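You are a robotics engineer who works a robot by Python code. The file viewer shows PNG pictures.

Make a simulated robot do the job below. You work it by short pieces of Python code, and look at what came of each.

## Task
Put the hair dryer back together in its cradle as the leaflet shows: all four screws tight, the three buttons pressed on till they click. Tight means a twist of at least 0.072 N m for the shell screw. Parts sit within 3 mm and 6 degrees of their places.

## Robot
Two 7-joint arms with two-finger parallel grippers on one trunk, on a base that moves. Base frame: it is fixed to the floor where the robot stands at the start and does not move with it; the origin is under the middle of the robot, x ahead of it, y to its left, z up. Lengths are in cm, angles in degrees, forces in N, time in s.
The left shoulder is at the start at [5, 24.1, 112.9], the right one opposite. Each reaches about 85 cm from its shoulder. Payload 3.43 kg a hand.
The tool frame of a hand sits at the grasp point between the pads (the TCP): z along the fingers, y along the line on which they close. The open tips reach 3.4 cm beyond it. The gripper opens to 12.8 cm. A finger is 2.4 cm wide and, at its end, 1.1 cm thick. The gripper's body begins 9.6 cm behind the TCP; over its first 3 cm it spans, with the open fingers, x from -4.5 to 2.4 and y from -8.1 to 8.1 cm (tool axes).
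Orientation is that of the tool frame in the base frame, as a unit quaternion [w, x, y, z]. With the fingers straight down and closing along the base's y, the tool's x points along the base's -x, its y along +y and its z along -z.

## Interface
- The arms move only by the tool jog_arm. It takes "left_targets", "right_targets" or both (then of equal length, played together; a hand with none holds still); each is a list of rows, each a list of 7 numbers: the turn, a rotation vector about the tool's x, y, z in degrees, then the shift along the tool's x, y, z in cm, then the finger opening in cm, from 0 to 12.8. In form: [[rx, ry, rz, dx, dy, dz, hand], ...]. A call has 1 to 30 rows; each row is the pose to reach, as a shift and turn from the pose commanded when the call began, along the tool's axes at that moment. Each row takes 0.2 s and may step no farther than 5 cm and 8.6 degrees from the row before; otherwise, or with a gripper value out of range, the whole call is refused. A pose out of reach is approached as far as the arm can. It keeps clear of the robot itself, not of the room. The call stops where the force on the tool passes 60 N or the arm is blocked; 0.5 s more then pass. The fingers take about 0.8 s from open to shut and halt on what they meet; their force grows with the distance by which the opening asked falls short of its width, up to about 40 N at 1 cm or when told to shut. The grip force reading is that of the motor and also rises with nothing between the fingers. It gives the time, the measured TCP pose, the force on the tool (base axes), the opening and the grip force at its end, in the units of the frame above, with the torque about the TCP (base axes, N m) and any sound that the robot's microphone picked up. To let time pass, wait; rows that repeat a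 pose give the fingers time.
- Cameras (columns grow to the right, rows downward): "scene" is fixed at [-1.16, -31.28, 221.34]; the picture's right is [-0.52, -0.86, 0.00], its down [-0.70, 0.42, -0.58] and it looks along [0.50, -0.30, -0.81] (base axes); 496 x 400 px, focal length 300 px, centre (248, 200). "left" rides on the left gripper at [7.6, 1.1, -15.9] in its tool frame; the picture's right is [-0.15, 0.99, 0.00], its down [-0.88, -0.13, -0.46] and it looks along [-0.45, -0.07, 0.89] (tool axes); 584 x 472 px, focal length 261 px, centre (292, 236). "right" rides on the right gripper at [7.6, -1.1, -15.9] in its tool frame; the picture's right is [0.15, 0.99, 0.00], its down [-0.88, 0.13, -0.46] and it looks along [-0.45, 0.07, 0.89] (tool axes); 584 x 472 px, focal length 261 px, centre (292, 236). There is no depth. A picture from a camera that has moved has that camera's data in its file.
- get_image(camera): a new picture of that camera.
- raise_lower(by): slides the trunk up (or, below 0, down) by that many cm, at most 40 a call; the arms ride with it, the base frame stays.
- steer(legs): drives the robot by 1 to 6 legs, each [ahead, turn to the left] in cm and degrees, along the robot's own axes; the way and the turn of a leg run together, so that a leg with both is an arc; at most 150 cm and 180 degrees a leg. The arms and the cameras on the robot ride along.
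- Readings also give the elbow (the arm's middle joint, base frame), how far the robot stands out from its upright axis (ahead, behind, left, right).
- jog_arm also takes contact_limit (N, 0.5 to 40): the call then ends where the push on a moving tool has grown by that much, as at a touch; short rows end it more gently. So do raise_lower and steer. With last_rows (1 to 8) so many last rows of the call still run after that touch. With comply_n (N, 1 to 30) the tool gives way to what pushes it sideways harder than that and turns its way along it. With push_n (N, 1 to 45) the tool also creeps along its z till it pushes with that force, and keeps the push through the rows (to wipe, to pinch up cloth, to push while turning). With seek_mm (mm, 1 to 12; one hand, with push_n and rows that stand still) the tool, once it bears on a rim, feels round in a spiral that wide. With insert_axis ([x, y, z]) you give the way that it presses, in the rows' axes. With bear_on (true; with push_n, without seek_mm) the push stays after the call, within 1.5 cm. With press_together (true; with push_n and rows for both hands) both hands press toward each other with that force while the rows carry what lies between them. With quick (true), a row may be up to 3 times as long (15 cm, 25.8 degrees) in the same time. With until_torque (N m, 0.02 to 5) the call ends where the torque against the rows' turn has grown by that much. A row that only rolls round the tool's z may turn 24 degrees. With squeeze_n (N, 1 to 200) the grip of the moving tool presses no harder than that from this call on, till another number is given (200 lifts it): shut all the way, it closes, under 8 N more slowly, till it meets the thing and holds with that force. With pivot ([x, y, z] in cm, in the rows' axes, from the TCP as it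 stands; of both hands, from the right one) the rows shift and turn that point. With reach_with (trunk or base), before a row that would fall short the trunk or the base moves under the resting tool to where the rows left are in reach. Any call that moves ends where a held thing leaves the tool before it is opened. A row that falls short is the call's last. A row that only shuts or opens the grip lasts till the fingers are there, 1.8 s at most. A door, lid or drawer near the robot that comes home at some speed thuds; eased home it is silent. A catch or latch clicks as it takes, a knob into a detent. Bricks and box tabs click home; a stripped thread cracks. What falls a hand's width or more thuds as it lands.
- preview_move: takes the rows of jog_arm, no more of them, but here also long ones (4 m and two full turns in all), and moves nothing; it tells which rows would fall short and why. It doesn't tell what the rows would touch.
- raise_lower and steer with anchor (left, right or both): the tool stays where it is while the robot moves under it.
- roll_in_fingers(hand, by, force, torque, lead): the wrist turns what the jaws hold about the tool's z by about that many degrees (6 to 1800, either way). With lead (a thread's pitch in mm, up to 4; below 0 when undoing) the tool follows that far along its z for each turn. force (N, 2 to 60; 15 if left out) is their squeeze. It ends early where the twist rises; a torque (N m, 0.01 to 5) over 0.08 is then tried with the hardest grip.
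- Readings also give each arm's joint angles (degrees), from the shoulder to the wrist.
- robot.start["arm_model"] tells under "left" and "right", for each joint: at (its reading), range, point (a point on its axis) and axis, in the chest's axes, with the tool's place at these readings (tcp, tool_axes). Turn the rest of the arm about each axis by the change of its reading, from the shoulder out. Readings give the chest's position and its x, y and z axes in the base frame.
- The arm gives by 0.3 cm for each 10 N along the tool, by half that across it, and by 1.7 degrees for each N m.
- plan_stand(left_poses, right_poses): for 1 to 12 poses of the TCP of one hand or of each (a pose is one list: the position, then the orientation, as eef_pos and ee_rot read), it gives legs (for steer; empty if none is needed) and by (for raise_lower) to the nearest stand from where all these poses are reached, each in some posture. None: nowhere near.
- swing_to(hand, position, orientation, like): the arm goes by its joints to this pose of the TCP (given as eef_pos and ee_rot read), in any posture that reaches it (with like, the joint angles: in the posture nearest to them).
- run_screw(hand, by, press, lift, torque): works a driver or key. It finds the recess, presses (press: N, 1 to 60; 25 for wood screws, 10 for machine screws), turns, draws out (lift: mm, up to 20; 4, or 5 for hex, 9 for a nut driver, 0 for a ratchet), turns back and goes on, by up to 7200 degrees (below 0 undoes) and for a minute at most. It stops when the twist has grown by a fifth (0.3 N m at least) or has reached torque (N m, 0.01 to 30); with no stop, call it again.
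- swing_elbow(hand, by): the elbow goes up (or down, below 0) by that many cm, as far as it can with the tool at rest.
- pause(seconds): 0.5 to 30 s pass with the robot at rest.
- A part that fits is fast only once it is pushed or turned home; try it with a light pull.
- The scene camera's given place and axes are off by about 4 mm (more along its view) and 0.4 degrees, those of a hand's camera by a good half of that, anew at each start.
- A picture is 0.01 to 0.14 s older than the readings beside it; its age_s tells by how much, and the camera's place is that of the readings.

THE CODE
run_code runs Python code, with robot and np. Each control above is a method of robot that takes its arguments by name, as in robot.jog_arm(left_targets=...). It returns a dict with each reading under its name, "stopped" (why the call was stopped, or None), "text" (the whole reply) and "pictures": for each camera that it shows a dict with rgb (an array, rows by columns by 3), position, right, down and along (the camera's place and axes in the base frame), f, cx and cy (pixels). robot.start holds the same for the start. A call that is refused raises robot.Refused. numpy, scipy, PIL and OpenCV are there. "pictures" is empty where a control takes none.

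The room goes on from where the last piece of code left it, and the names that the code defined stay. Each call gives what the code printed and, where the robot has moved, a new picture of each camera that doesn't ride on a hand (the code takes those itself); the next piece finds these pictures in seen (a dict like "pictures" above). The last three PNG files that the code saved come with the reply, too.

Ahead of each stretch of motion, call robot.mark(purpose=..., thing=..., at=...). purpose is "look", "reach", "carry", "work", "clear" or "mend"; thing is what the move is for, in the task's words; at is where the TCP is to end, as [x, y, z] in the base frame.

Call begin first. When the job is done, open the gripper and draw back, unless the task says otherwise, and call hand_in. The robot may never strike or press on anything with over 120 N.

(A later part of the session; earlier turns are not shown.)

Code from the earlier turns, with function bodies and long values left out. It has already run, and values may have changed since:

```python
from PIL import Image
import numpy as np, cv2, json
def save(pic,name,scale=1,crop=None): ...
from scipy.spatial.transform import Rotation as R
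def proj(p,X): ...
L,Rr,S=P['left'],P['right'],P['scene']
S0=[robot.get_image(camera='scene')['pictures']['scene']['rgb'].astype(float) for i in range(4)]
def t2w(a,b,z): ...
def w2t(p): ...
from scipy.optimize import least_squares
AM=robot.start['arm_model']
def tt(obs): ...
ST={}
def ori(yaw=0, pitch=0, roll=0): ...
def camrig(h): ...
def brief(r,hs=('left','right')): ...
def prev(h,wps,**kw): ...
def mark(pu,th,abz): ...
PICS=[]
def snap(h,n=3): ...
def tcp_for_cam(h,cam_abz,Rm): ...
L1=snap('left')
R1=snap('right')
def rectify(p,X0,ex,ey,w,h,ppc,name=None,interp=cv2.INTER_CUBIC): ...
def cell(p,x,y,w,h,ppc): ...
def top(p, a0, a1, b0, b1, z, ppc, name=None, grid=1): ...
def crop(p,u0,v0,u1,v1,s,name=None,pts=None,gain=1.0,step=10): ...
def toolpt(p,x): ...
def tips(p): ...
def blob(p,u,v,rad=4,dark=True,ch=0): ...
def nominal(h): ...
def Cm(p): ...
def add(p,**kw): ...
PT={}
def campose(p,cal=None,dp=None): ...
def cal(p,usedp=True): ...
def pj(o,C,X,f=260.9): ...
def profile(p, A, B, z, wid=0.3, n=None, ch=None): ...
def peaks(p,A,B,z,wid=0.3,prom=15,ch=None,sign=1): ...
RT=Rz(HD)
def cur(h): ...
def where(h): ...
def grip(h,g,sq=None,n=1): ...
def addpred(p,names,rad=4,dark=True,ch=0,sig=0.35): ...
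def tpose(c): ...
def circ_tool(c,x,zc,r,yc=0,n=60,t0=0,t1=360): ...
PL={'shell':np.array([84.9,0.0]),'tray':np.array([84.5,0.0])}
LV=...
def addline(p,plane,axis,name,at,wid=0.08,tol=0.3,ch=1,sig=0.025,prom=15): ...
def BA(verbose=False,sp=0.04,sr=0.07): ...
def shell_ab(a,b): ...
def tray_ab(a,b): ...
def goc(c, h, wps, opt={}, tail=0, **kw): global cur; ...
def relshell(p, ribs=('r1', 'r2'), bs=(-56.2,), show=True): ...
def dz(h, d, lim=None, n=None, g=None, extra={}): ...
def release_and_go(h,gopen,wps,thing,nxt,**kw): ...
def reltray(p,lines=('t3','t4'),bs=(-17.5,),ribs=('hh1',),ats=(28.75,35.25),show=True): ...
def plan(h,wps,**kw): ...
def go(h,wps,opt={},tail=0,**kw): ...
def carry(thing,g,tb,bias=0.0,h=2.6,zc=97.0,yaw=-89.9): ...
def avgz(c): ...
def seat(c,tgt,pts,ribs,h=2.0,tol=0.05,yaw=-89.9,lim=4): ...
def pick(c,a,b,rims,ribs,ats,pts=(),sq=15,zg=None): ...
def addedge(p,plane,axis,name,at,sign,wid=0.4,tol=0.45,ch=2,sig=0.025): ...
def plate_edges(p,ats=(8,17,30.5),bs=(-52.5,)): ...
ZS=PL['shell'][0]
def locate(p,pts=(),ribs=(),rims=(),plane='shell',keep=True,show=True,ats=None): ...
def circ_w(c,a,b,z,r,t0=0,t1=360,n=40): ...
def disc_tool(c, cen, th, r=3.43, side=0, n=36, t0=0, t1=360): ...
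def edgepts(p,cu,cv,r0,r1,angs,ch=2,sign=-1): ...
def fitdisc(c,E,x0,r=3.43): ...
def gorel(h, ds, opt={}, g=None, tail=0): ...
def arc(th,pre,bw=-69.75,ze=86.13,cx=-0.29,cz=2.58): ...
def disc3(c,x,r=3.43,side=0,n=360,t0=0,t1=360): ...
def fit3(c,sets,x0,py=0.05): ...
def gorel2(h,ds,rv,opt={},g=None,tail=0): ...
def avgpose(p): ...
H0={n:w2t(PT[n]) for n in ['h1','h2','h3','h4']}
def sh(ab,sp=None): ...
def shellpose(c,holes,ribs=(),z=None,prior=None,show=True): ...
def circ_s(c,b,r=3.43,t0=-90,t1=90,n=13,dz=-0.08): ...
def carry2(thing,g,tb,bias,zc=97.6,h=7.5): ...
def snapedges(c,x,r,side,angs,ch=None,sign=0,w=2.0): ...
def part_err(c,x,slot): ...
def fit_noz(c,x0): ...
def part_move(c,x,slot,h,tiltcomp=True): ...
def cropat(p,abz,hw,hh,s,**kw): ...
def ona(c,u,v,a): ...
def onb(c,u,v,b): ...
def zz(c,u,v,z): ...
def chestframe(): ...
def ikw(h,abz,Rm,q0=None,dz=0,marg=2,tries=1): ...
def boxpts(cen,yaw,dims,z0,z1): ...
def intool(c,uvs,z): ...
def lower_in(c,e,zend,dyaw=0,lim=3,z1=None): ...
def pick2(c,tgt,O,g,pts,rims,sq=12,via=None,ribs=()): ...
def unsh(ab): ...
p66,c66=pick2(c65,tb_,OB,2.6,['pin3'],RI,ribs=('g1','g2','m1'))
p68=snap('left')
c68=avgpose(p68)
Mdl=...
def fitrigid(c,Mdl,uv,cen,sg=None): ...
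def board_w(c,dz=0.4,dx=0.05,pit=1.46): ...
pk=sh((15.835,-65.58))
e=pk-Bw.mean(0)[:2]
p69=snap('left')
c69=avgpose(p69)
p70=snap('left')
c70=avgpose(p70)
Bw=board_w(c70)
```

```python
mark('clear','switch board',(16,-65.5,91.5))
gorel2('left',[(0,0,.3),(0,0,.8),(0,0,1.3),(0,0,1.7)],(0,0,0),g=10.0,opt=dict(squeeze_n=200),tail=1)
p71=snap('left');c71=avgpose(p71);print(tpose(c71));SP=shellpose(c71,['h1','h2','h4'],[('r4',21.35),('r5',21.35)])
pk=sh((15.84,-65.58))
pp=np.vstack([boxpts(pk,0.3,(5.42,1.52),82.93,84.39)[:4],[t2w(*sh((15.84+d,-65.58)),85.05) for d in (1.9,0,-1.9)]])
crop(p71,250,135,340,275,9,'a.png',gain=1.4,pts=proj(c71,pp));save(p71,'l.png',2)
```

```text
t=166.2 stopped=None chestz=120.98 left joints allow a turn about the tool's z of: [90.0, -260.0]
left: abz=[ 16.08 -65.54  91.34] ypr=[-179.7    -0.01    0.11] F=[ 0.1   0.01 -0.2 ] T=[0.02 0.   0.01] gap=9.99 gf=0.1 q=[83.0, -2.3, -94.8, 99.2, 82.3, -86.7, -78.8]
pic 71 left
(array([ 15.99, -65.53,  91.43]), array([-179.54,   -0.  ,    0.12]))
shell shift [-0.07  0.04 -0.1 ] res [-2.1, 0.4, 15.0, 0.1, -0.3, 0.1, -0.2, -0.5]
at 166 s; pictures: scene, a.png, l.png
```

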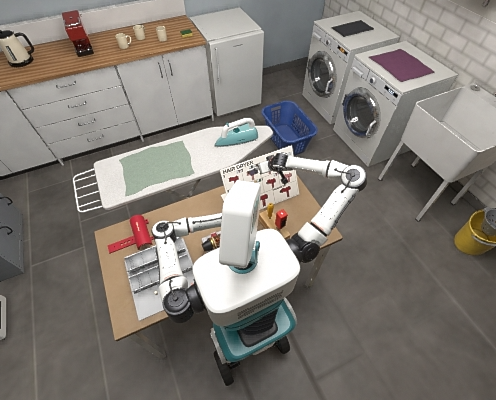

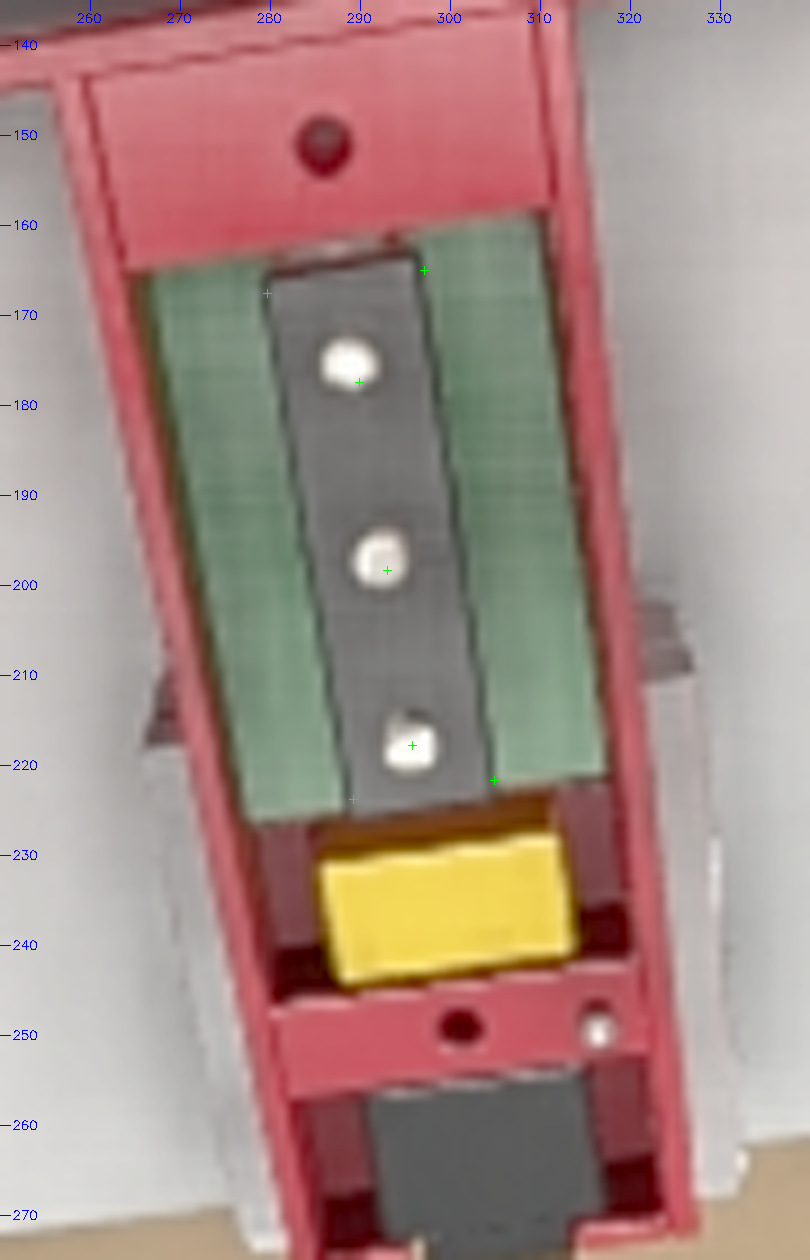

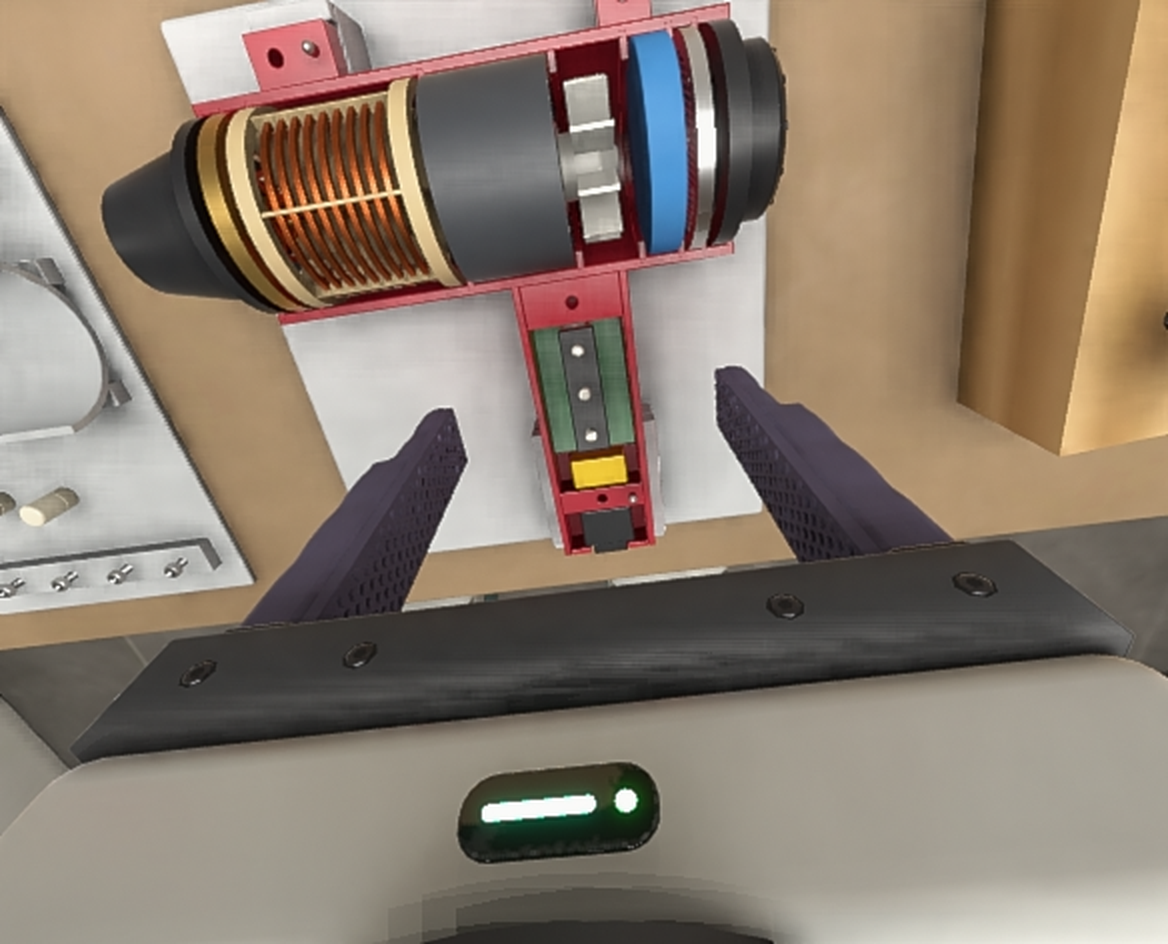

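```python
SP=shellpose(c71,['h1','h4'],[('r4',21.35),('r5',21.35)]);print(zz(c71,301.2,249,ZS),zz(c71,286,151.2,ZS),[zz(c71,u,v,ZS) for u,v in ((264,165.3),(311.5,158))])
BM=np.array([[-3.01,1.96,.16],[-3.01,-1.96,.16],[2.72,.75,1.46],[2.72,-.75,1.46],[-2.72,.75,1.46],[-2.72,-.75,1.46],[1.9,0,2.13],[0,0,2.13],[-1.9,0,2.13]])
uv=np.array([(277.3,226.8),(317.4,221),(279.5,166),(296.2,163.3),(288.8,225.6),(305,223),(288.8,175.5),(292.2,197.3),(295.5,218)])
def bw(x,M): return np.array([t2w(*p) for p in x[:3]+R.from_euler('ZY',[x[3],x[4]],degrees=True).apply(M)])
s=least_squares(lambda x:np.r_[((proj(c71,bw(x,BM))-uv)/.3).ravel(),(w2t(bw(x,np.array([[3.01,0,0]]))[0])[2]-82.95)/.1],[15.8,-65.5,83.2,0,5]);print(s.x,np.std(s.fun))
print([w2t(p) for p in bw(s.x,np.array([[3.01,0,0],[3.01,0,.16],[-3.01,0,0],[-2.72,0,1.46],[-1.9,0,2.13]]))])
```

```text
shell shift [-0.02  0.04  0.03] res [-0.6, 0.2, 0.6, 0.6, -0.3, -0.6]
[ 10.37 -65.58  84.81] [ 19.83 -65.52  84.81] [array([ 18.95, -63.5 ,  84.81]), array([ 18.98, -67.55,  84.81])]
[ 15.72 -65.5   83.36   0.58   8.47] 0.7295824972446616
[array([ 18.7 , -65.47,  82.92]), array([ 18.72, -65.47,  83.08]), array([ 12.75, -65.53,  83.81]), array([ 13.25, -65.53,  85.21]), array([ 14.16, -65.52,  85.75])]
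at 166 s; pictures: none, as the robot has not moved
```

```python
mark('mend','switch board',(12.2,-65.4,88.35))
O2=ori(-179.8)
goc(c71,'left',[((13.5,-65.4,91.0),O2,0.3),((11.65,-65.4,90.3),O2,0.3),((11.65,-65.4,88.8),O2,0.3)],vmax=1.0,blend=0.6,tail=1)
p72=snap('left');c72=avgpose(p72);print(tpose(c72));SP=shellpose(c72,['h1'])
crop(p72,250,105,340,245,9,'a.png',gain=1.4)
```

```text
t=168.1 stopped=None chestz=120.98 left joints allow a turn about the tool's z of: [100.0, -250.0]
left: abz=[ 11.61 -65.34  88.84] ypr=[-179.47   -0.24    0.1 ] F=[ 0.05 -0.4   0.  ] T=[-0.02 -0.    0.  ] gap=0.31 gf=0.0 q=[79.8, -3.6, -98.5, 105.1, 77.8, -85.1, -70.8]
pic 72 left
(array([ 11.62, -65.38,  88.82]), array([-179.46,   -0.2 ,    0.09]))
shell shift [-0.05  0.08  0.02] res [0.0, -0.0]
at 168 s; pictures: scene, a.png
```

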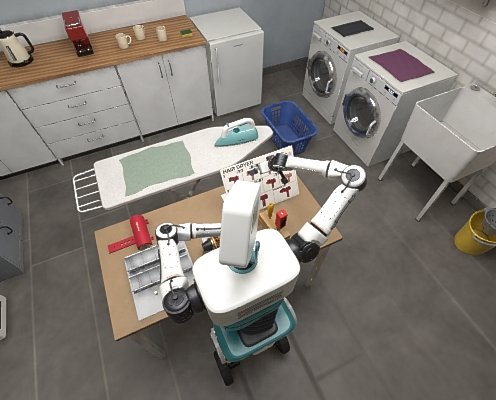

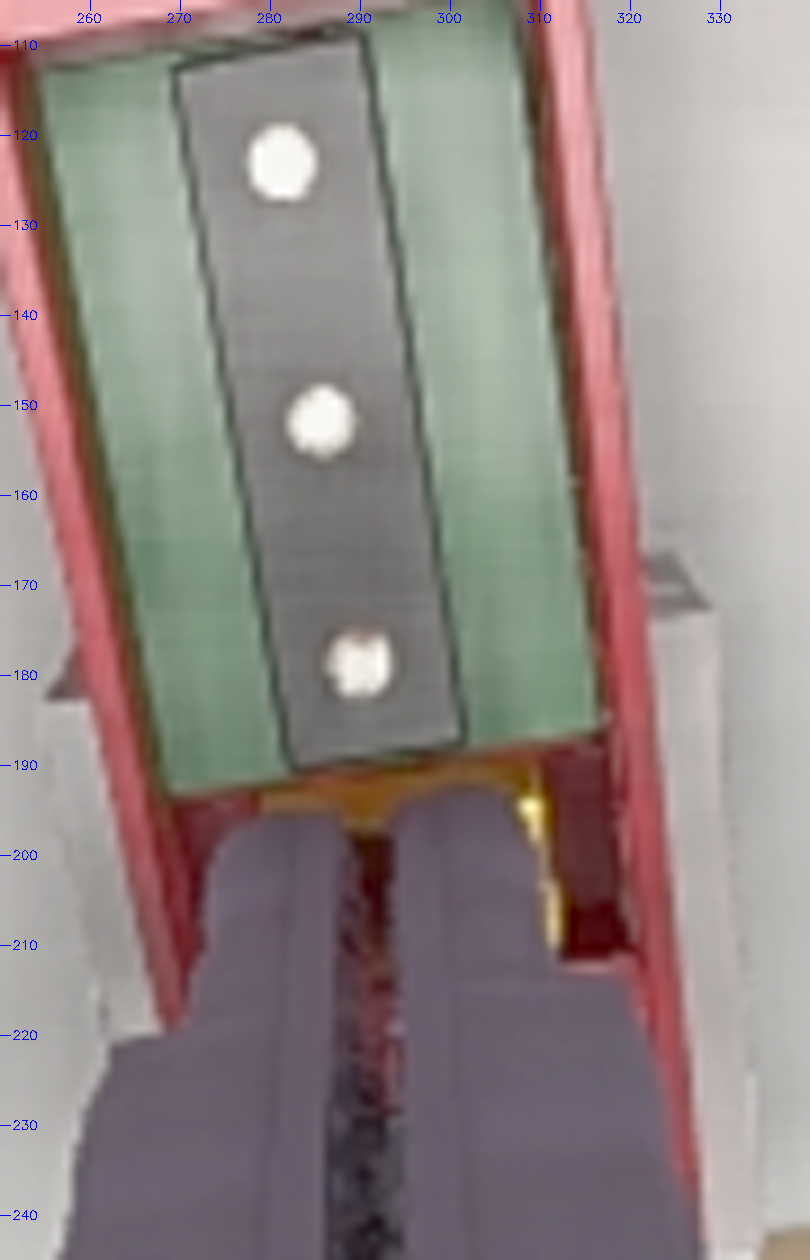

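```python
c72b=dict(c72);c72b['position']=c72['position']+RT.apply([0.03,-0.04,0])
for x,y in (((288.8,225.6),(282.3,190.7)),((305,223),(302,187.8)),((277.3,226.8),(268.5,193.7)),((295.5,218),(290,178.7)),((288.8,175.5),(281.3,123))): print(tt([(c71,*x),(c72b,*y)]))
uv2=np.array([(268.5,193.7),(317,186.5),(269.2,112.7),(290.3,108.8),(282.3,190.7),(302,187.8),(281.3,123),(285.7,151.7),(290,178.7)])
s=least_squares(lambda x:np.r_[((proj(c71,bw(x,BM))-uv)/.3).ravel(),((proj(c72b,bw(x,BM))-uv2)/.3).ravel(),(w2t(bw(x,np.array([[3.01,0,0]]))[0])[2]-82.95)/.1],[15.8,-65.5,83.2,0,5]);print(s.x,np.std(s.fun))
Q=[w2t(p) for p in bw(s.x,np.array([[3.01,0,0],[-3.01,0,0],[-2.72,0,1.46]]))];print(Q)
face=Q[2][0]-0.03;push=face+0.24-1.17-11.65;print(push)
assert 0.3<push<0.8
gorel2('left',[(0,0,-.25),(0,0,-.47),(push*.3,0,-.47),(push*.55,0,-.47),(push*.8,0,-.47),(push,0,-.47)],(0,0,0),opt=dict(contact_limit=2),tail=1)
p73=snap('left');c73=avgpose(p73);print(tpose(c73));SP=shellpose(c73,['h1'])
pk=sh((15.87,-65.58))
pp=np.vstack([boxpts(pk,0.3,(5.42,1.52),82.93,84.39)[:4],[t2w(*sh((15.87+d,-65.58)),85.05) for d in (1.9,0,-1.9)]])
crop(p73,250,105,340,245,9,'a.png',gain=1.4,pts=proj(c73,pp))
```

```text
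(array([ 12.85, -64.72,  84.33]), [(0.1, -0.0), (-0.1, 0.0)])
(array([ 12.81, -66.31,  84.11]), [(0.2, -0.0), (-0.2, 0.0)])
(array([ 12.52, -63.48,  83.53]), [(-0.0, 0.0), (0.0, -0.0)])
(array([ 14.  , -65.52,  85.37]), [(0.1, -0.0), (-0.2, 0.0)])
(array([ 17.84, -65.47,  85.01]), [(0.1, -0.0), (-0.1, 0.0)])
[ 15.67 -65.51  83.35   0.74   8.98] 1.4100564556530368
[array([ 18.64, -65.47,  82.88]), array([ 12.69, -65.55,  83.82]), array([ 13.21, -65.54,  85.21])]
0.5978396373927257
t=169.4 stopped=stopped in row 4 (left hand): the force on the tool changed by as much as was asked; the commanded pose now lies on the row's line, as far along as the tool got chestz=120.98 left joints allow a turn about the tool's z of: [100.0, -250.0]|stopped in row 4 (left hand): the force on the tool changed by as much as was asked; the commanded pose now lies on the row's line, as far along as the tool got
left: abz=[ 11.74 -65.44  88.3 ] ypr=[-179.35   -0.24    0.1 ] F=[-0.01  0.1   0.7 ] T=[0.01 0.02 0.  ] gap=0.31 gf=0.0 q=[79.4, -3.6, -99.0, 104.7, 77.4, -84.8, -71.1]
pic 73 left
(array([ 11.74, -65.42,  88.28]), array([-179.37,   -0.16,    0.07]))
shell shift [0.01 0.04 0.03] res [-0.0, 0.0]
at 169 s; pictures: scene, a.png
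```

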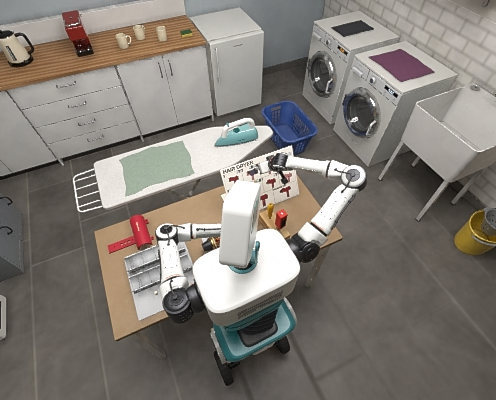

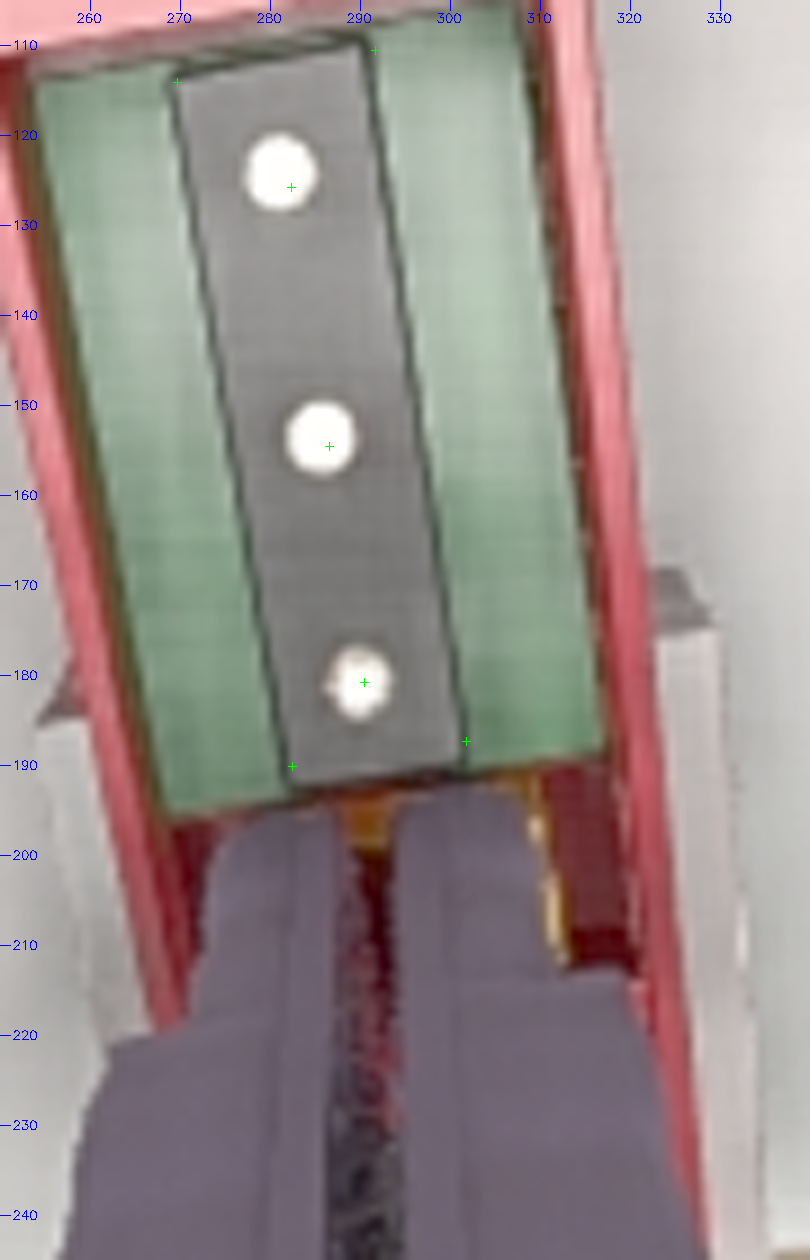

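```python
gorel2('left',[(0.05,0,.08),(0.17,0,.08),(0.28,0,.08),(0.38,0,.08),(0.46,0,.08)],(0,0,0),opt=dict(contact_limit=2.5),tail=1)
p74=snap('left');c74=avgpose(p74);print(tpose(c74));SP=shellpose(c74,['h1'])
pk=sh((15.87,-65.54))
pp=np.vstack([boxpts(pk,0.3,(5.42,1.52),82.93,84.39)[:4],[t2w(*sh((15.87+d,-65.54)),85.05) for d in (1.9,0,-1.9)]])
crop(p74,250,105,340,245,9,'a.png',gain=1.4,pts=proj(c74,pp))
```

```text
t=170.8 stopped=None chestz=120.98 left joints allow a turn about the tool's z of: [100.0, -260.0]
left: abz=[ 12.23 -65.33  88.45] ypr=[-179.47   -0.24    0.1 ] F=[ 0.32  0.64 -0.3 ] T=[ 0.03 -0.01  0.01] gap=0.31 gf=0.2 q=[79.6, -3.3, -98.7, 104.3, 77.7, -84.8, -71.9]
pic 74 left
(array([ 12.22, -65.3 ,  88.42]), array([-179.4 ,   -0.22,    0.14]))
shell shift [0.04 0.1  0.01] res [-0.0, -0.0]
at 171 s; pictures: scene, a.png
```

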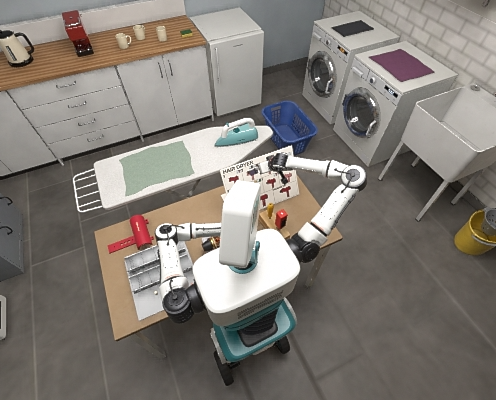

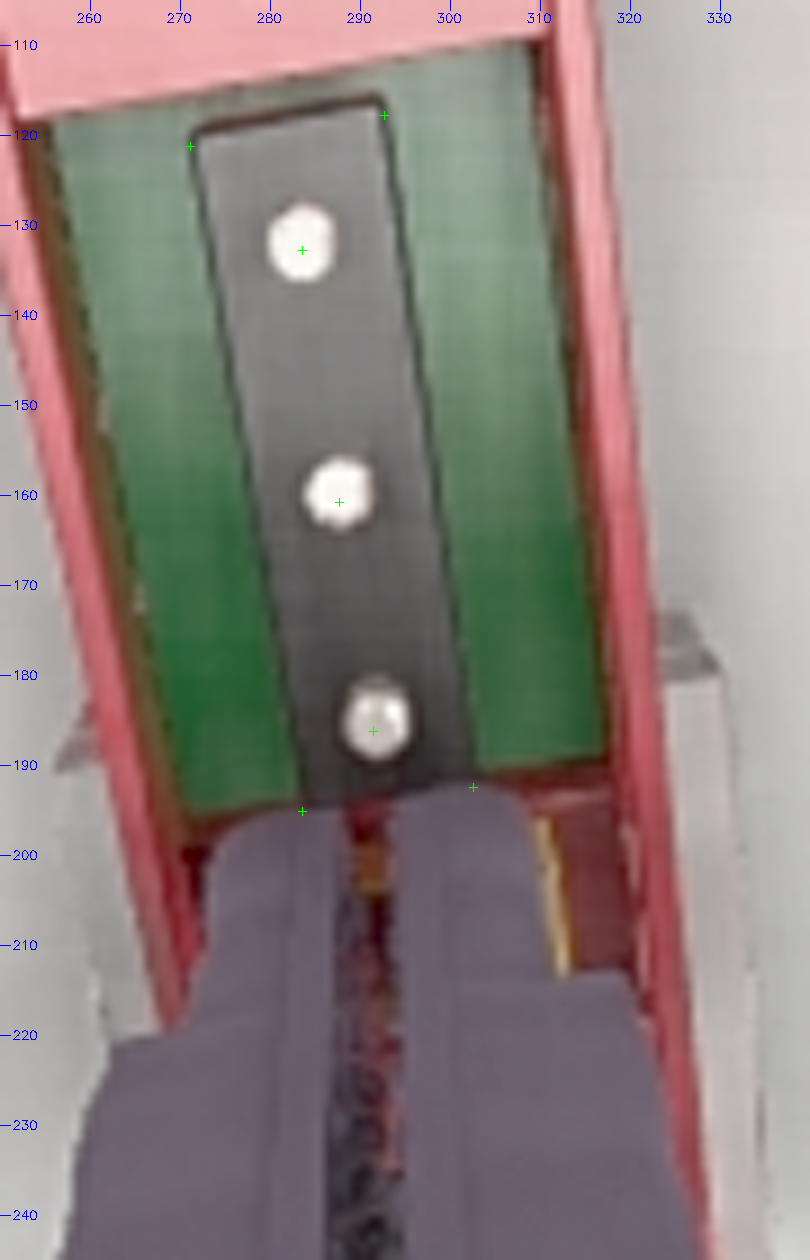

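```python
sc=dict(S);sc['rgb']=np.mean(S0,0).astype(np.uint8)
Image.fromarray(np.hstack([crop(R1,295,85,395,225,7),crop(L1,0,30,70,170,7)])).save('a.png')
Image.fromarray(np.hstack([crop(sc,255,195,300,255,14),crop(Rr,0,200,50,260,14)])).save('b.png')
Image.fromarray(np.vstack([crop(PICS[65],400,155,584,220,7,gain=0.8),crop(PICS[71],0,255,184,310,7,gain=0.8)])).save('c.png')
```

```text
at 171 s; pictures: a.png, b.png, c.png
```

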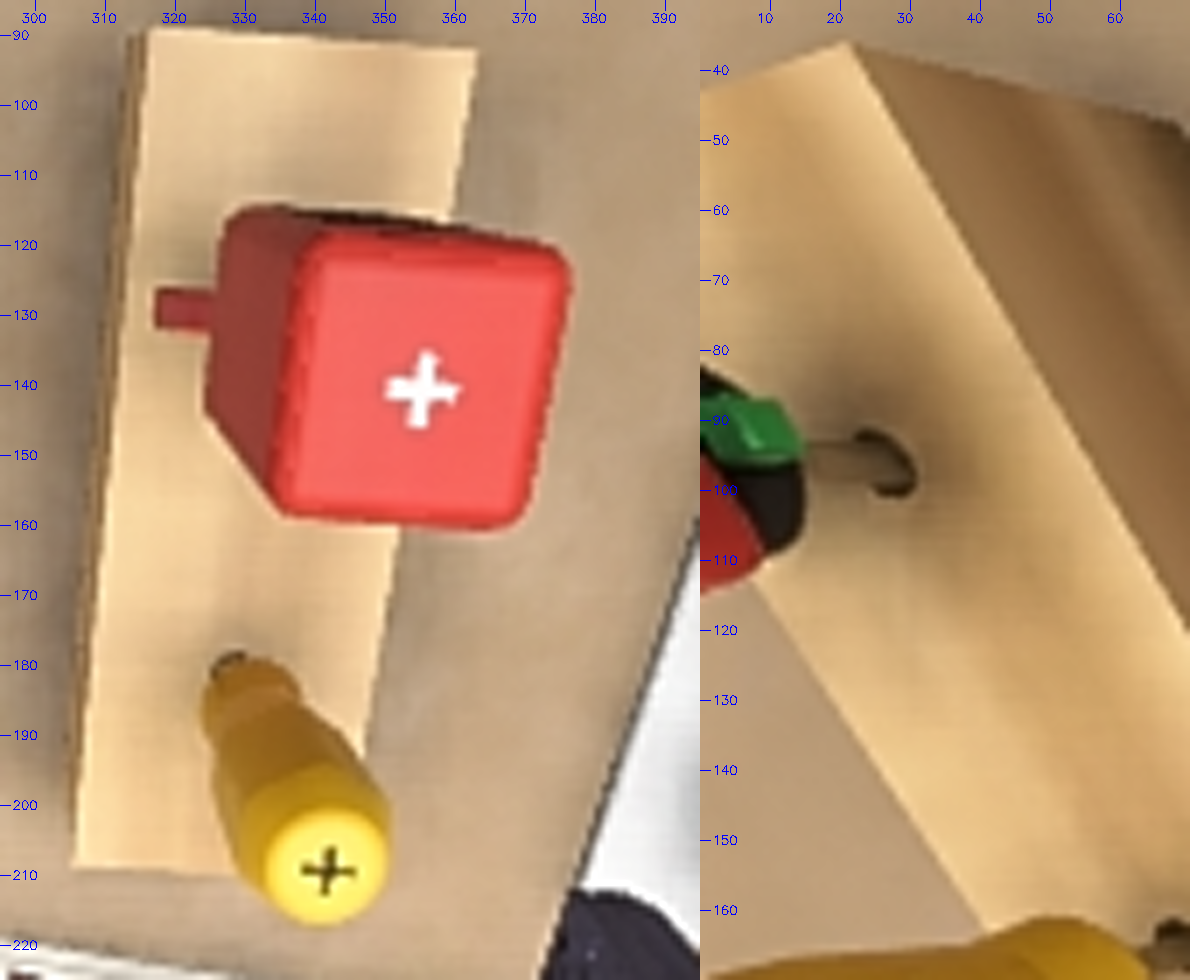

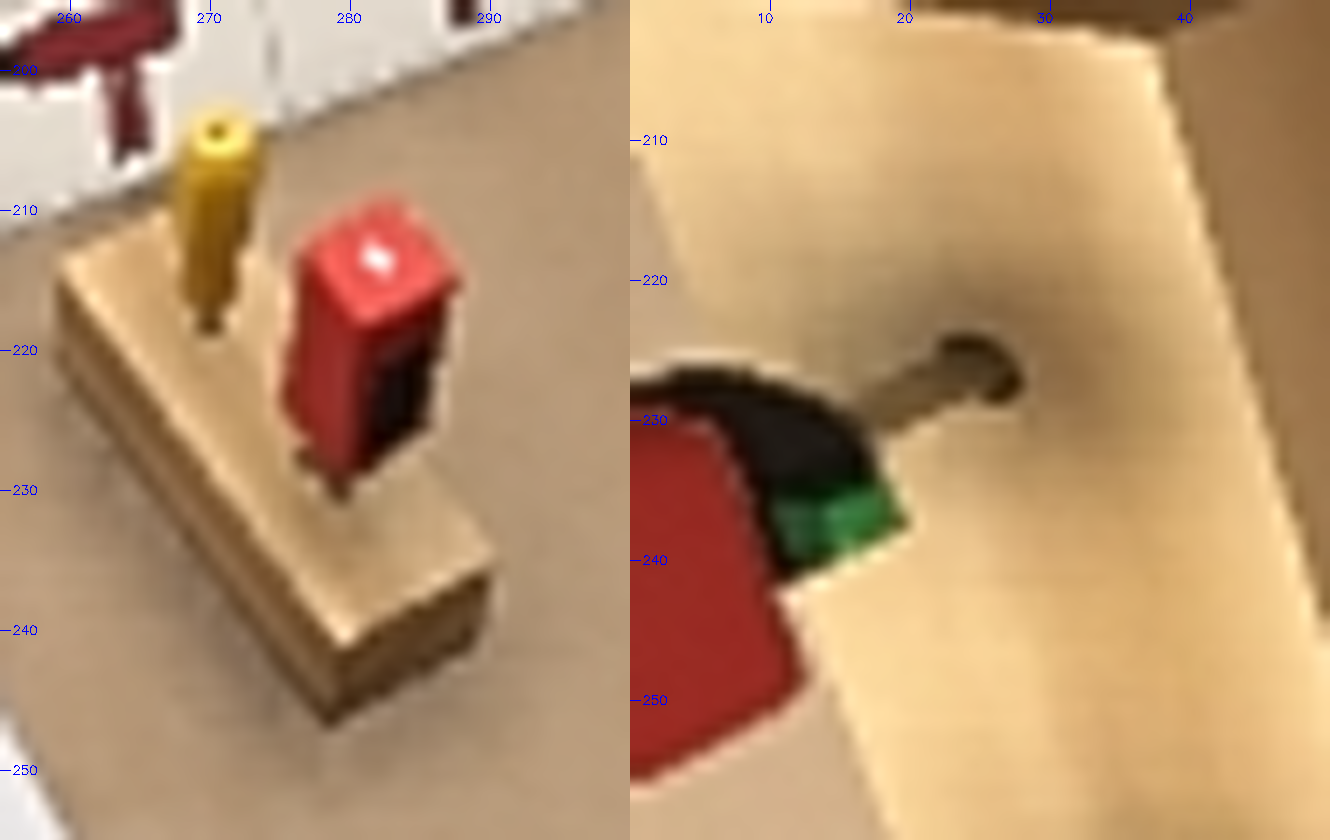

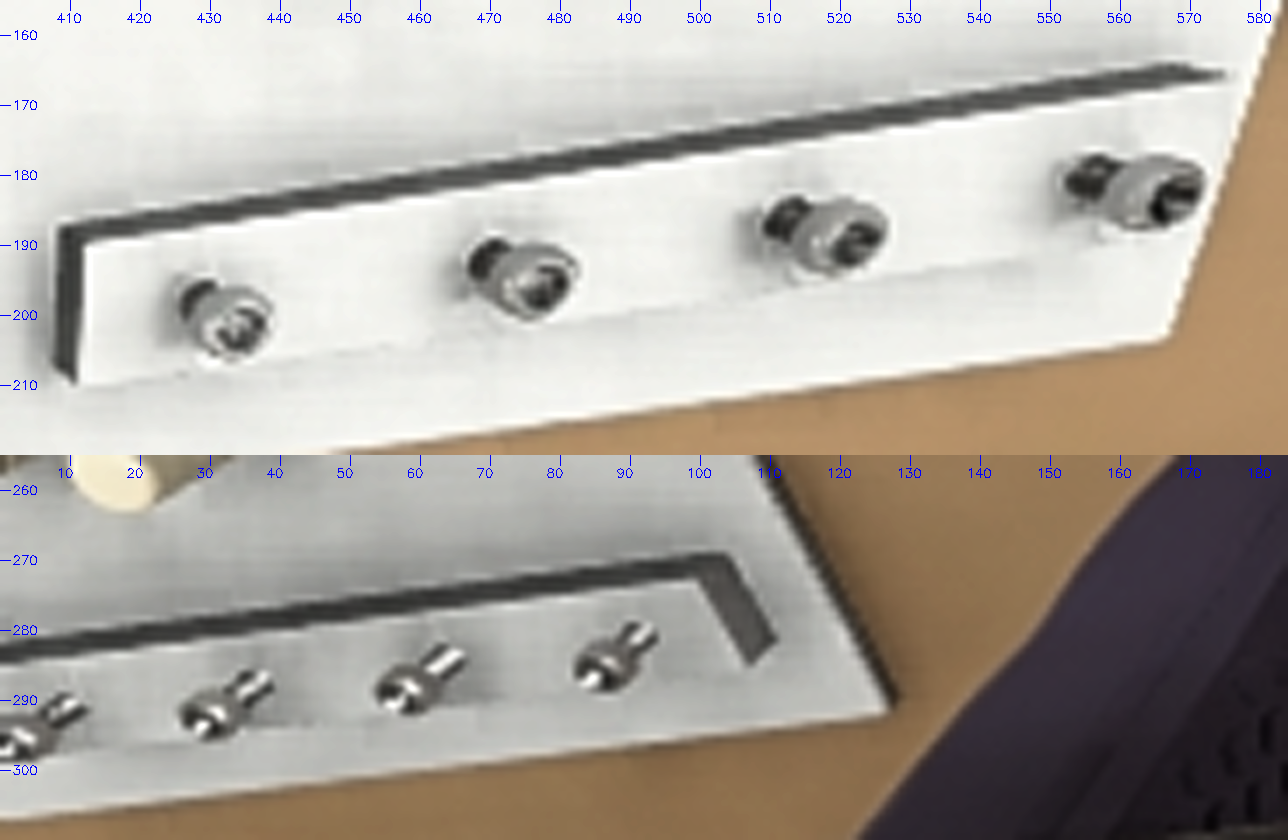

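```python
print({k:np.round(w2t(v),2).tolist() for k,v in PT.items()})
print(LV,PL,H0)
```

```text
{'B1': [13.13, -21.79, 82.7], 'B2': [12.74, -30.34, 82.74], 'B3': [12.43, -34.18, 82.77], 'h1': [19.82, -65.55, 84.81], 'h2': [10.3, -65.57, 84.81], 'h3': [29.34, -68.75, 84.81], 'h4': [29.29, -56.72, 84.81], 'pin1': [7.55, -16.8, 82.79], 'pin2': [9.46, -16.79, 82.73], 'pin3': [11.34, -16.78, 82.71], 'trNR': [4.75, -42.21, 80.54], 'ub1': [46.44, -15.72, 80.71], 'ub2': [46.4, -13.82, 80.74], 'ub3': [46.37, -11.93, 80.74], 'uh1': [46.45, -17.77, 80.73], 'ulug': [43.38, -27.29, 80.74], 'yFL': [13.35, -37.25, 82.07], 'yFR': [13.07, -39.78, 82.22], 'yNL': [11.87, -37.12, 81.99], 'yNR': [11.58, -39.43, 82.42]}
{'r1': -54.254924862601655, 'r2': -55.2056840437649, 'r3': -61.554692139917506, 'r4': -66.12027487401018, 'r5': -68.62957237101969, 'r6': -70.16923506755457, 'r7': -71.01660803603858, 'sn': 20.93, 'sf': 28.3, 't1': 17.35300512831435, 't2': 24.734814967068235, 't3': 28.33110501907843, 't4': 35.70082733927054, 'g1': -15.559418426313584, 'g2': -16.51622516316668, 'm1': -21.060985783036987, 'c1': -14.05, 'hh1': -20.05241338294936, 'sni': 21.08102203491016, 'sfi': 28.133151850024987, 'b1': -33.5159314079367, 'm2': -25.581343434308554, 'hh2': -26.4, 'me1': -30.05, 'pl': -50.777663669916116, 'pn': 5.507672409689676, 'pf': 32.062909951659876, 'n1': -38.52, 'me2': -30.9} {'shell': array([84.81,  0.12]), 'tray': array([84.47,  0.13]), 'plate': array([80.66,  0.12])} {'h1': array([ 19.82, -65.55,  84.81]), 'h2': array([ 10.3 , -65.57,  84.81]), 'h3': array([ 29.34, -68.75,  84.81]), 'h4': array([ 29.29, -56.72,  84.81])}
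at 171 s; pictures: none, as the robot has not moved
```

```python
s=robot.get_image(camera='scene')['pictures']['scene']
save(s,'s.png',2.4)
save(PICS[74],'l.png',2)
save(PICS[1],'r.png',2)
brief(ST);print(ST['text'])
```

```text
t=170.8 stopped=None chestz=120.98 left joints allow a turn about the tool's z of: [100.0, -260.0]
left: abz=[ 12.23 -65.33  88.45] ypr=[-179.47   -0.24    0.1 ] F=[ 0.32  0.64 -0.3 ] T=[ 0.03 -0.01  0.01] gap=0.31 gf=0.2 q=[79.6, -3.3, -98.7, 104.3, 77.7, -84.8, -71.9]
right: abz=[ 38.36 -90.45 110.73] ypr=[-3.17 36.01  0.31] F=[-0.4  -0.05  0.1 ] T=[0.01 0.03 0.02] gap=12.84 gf=0.1 q=[-26.6, 124.3, 27.7, 113.9, -92.6, 50.3, -125.1]
time: 170.8
left_eef_pos: [55.4, -62.09, 88.45]
left_ee_rot: [0.001, 0.998, -0.057, 0.002]
left_wrist_force: [0.4, 0.6, -0.3]
left_torque: [0.03, -0.01, 0.01]
left_finger_gap: 0.31
left_grip_force: 0.2
left_joint angles: [79.6, -3.3, -98.7, 104.3, 77.7, -84.8, -71.9]
left_elbow: [65.84, -34.18, 115.09]
right_eef_pos: [78.24, -90.23, 110.73]
right_ee_rot: [0.308, 0.084, 0.947, -0.025]
right_wrist_force: [-0.4, 0.0, 0.1]
right_torque: [0.01, 0.03, 0.02]
right_finger_gap: 12.84
right_grip_force: 0.1
right_joint angles: [-26.6, 124.3, 27.7, 113.9, -92.6, 50.3, -125.1]
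right_elbow: [38.46, -101.2, 136.49]
left joints allow a turn about the tool's z of: [100.0, -260.0]
trunk travel left (down, up): [-38.1, 2.0]
robot x, y, heading: [28.68, -50.67, -5.9]
stands out: [56.7, 28.0, 29.5, 56.7]
chest position: [28.86, -50.86, 120.98]
chest axes: [[0.9949, -0.1004, -0.0001], [0.1004, 0.9949, 0.0], [0.0001, 0.0, 1.0]]
at 171 s; pictures: s.png, l.png, r.png
```

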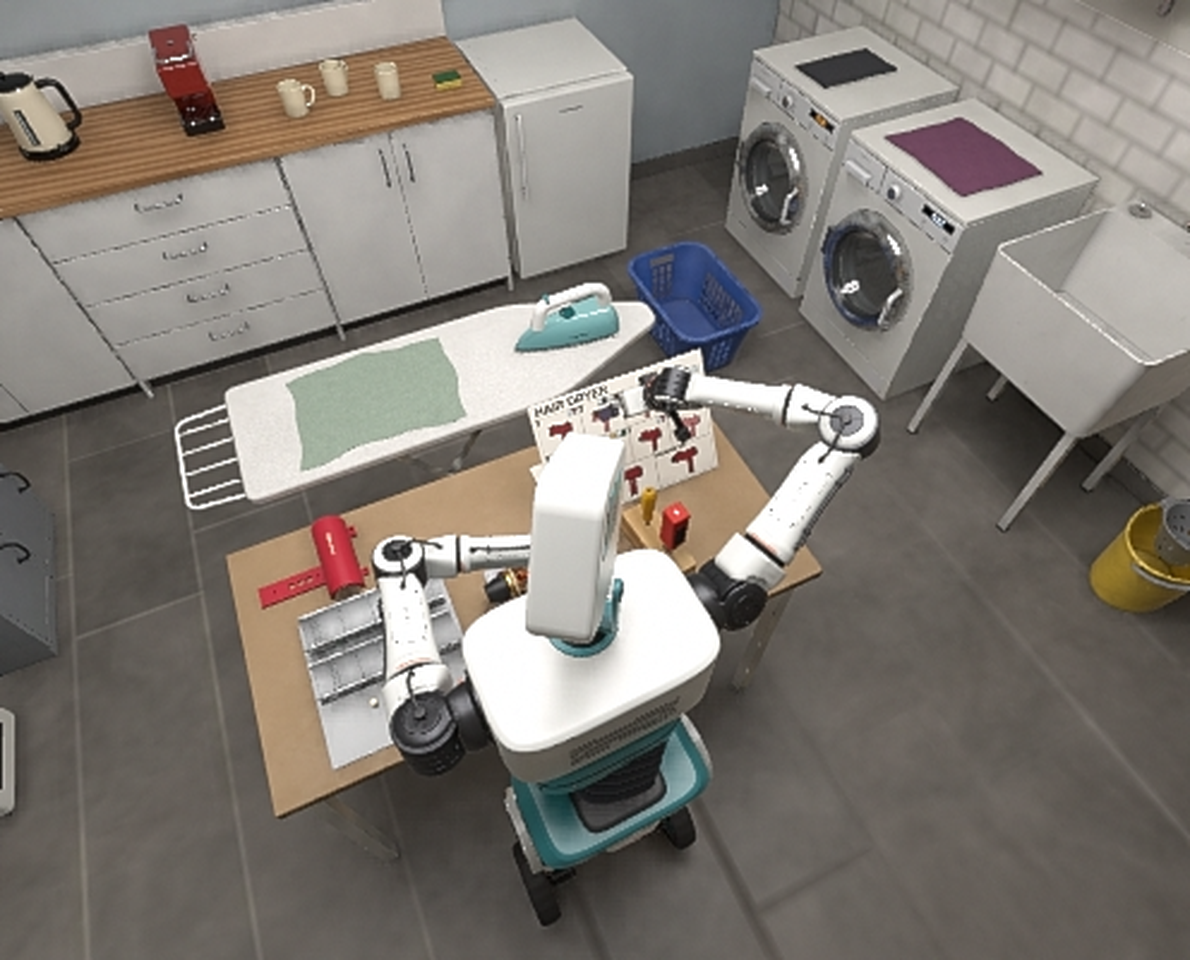

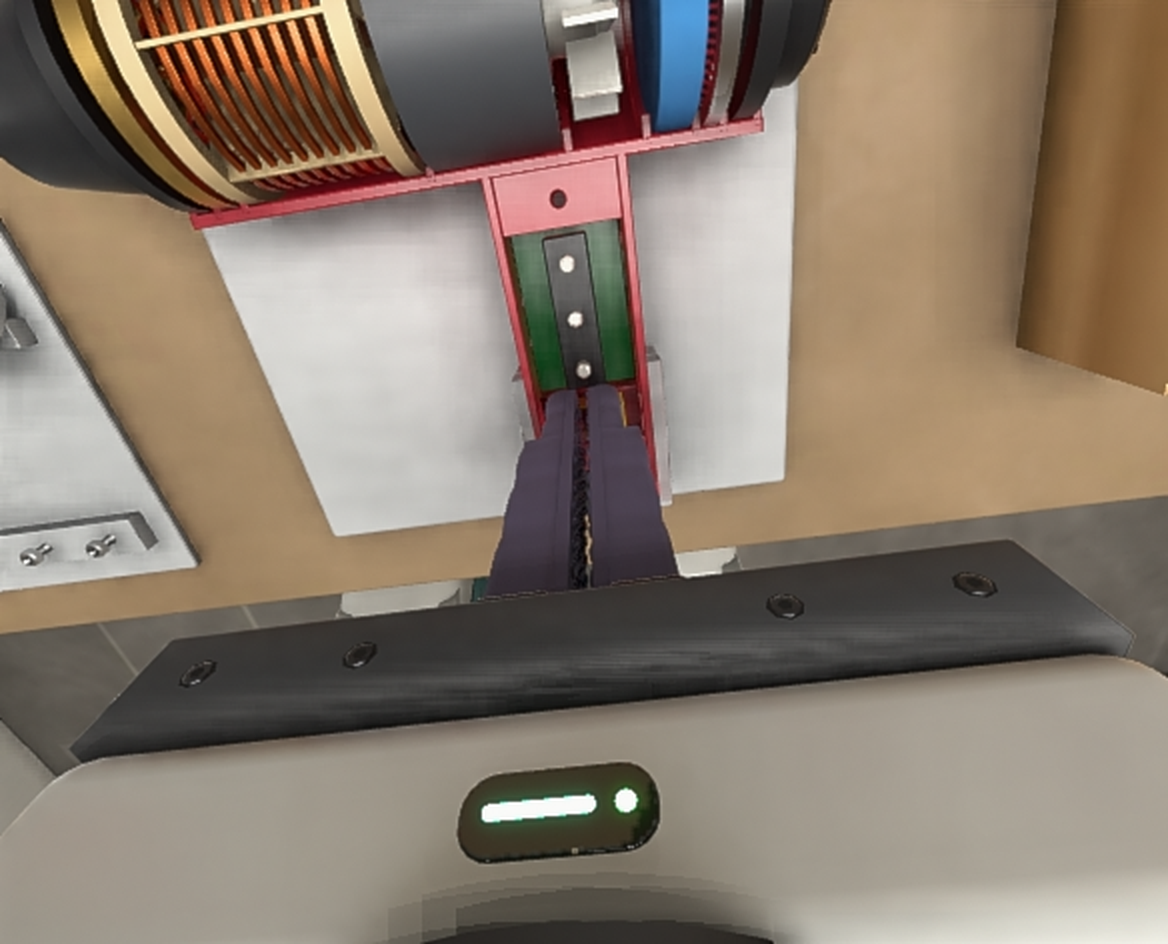

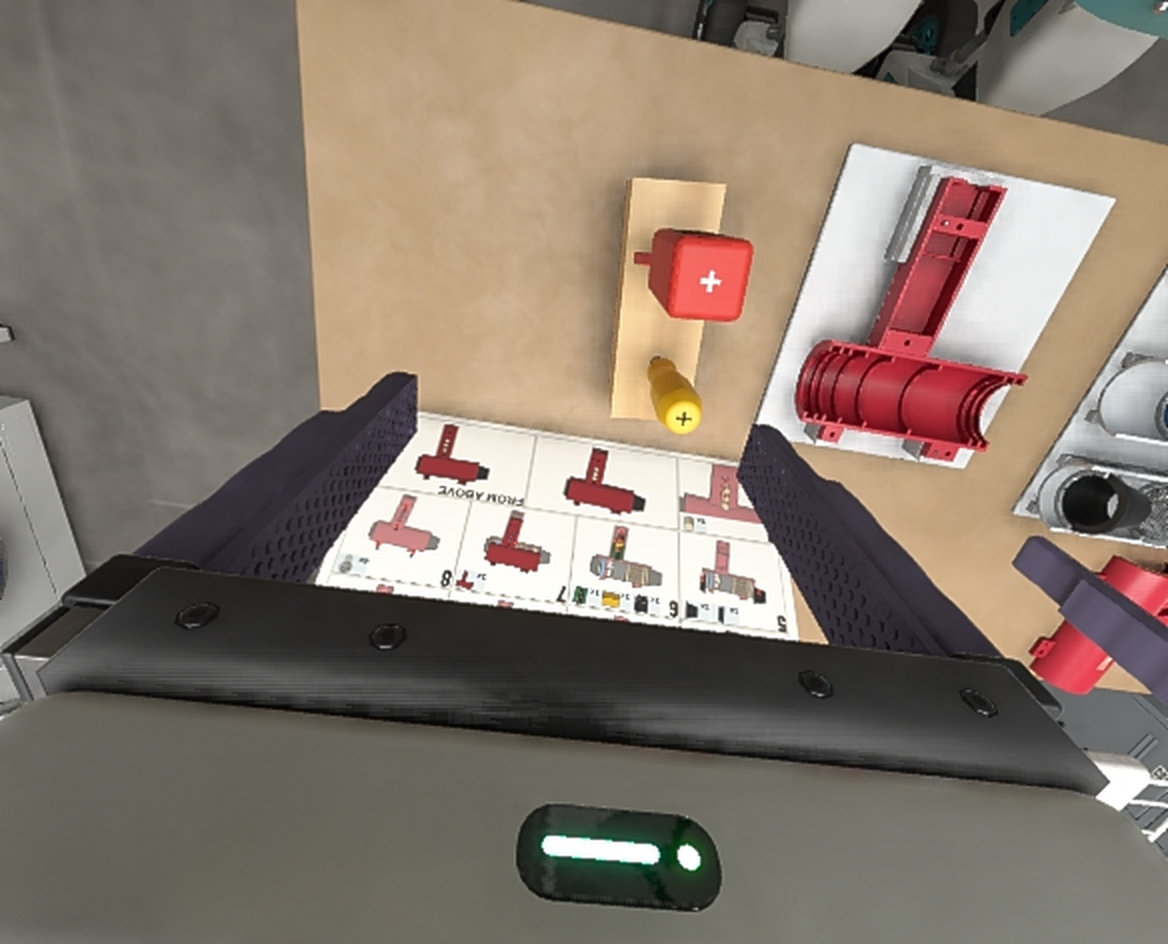

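```python
print(AM['left']['range'])
out=[]
for p in PICS:
    c=cal(p);X=t2w(16.5,-88.3,95);d=(X-c['position'])@c['along']
    if d>0:
        u,v=proj(c,X)
        if -20<u<600 and -20<v<480: out.append((p['id'],p['hand'],round(u),round(v),round(d)))
print(out)
pr=snap('right');save(pr,'r.png',2)
a=crop(PICS[0],0,0,120,160,6);b=crop(Rr,0,120,120,280,6)
Image.fromarray(np.hstack([a,b])).save('a.png')
```

```text
[[-66.0, 170.0], [-23.0, 147.0], [-147.0, 147.0], [2.0, 144.0], [-164.0, 164.0], [-115.0, 115.0], [-172.0, 172.0]]
[(1, 'right', 345, 135, 34), (6, 'left', 253, 462, 27), (18, 'left', 236, 442, 23), (19, 'left', 232, 455, 23), (30, 'left', 229, 420, 22), (31, 'left', 222, 424, 22), (32, 'left', 235, 423, 23), (33, 'left', 234, 423, 24), (34, 'left', 252, 428, 25), (35, 'left', 256, 471, 22), (41, 'left', 233, 376, 26), (42, 'left', 223, 435, 22), (43, 'left', 217, 465, 20), (47, 'left', 269, 471, 35), (50, 'left', 268, 477, 34)]
pic 75 right
at 171 s; pictures: r.png, a.png
```

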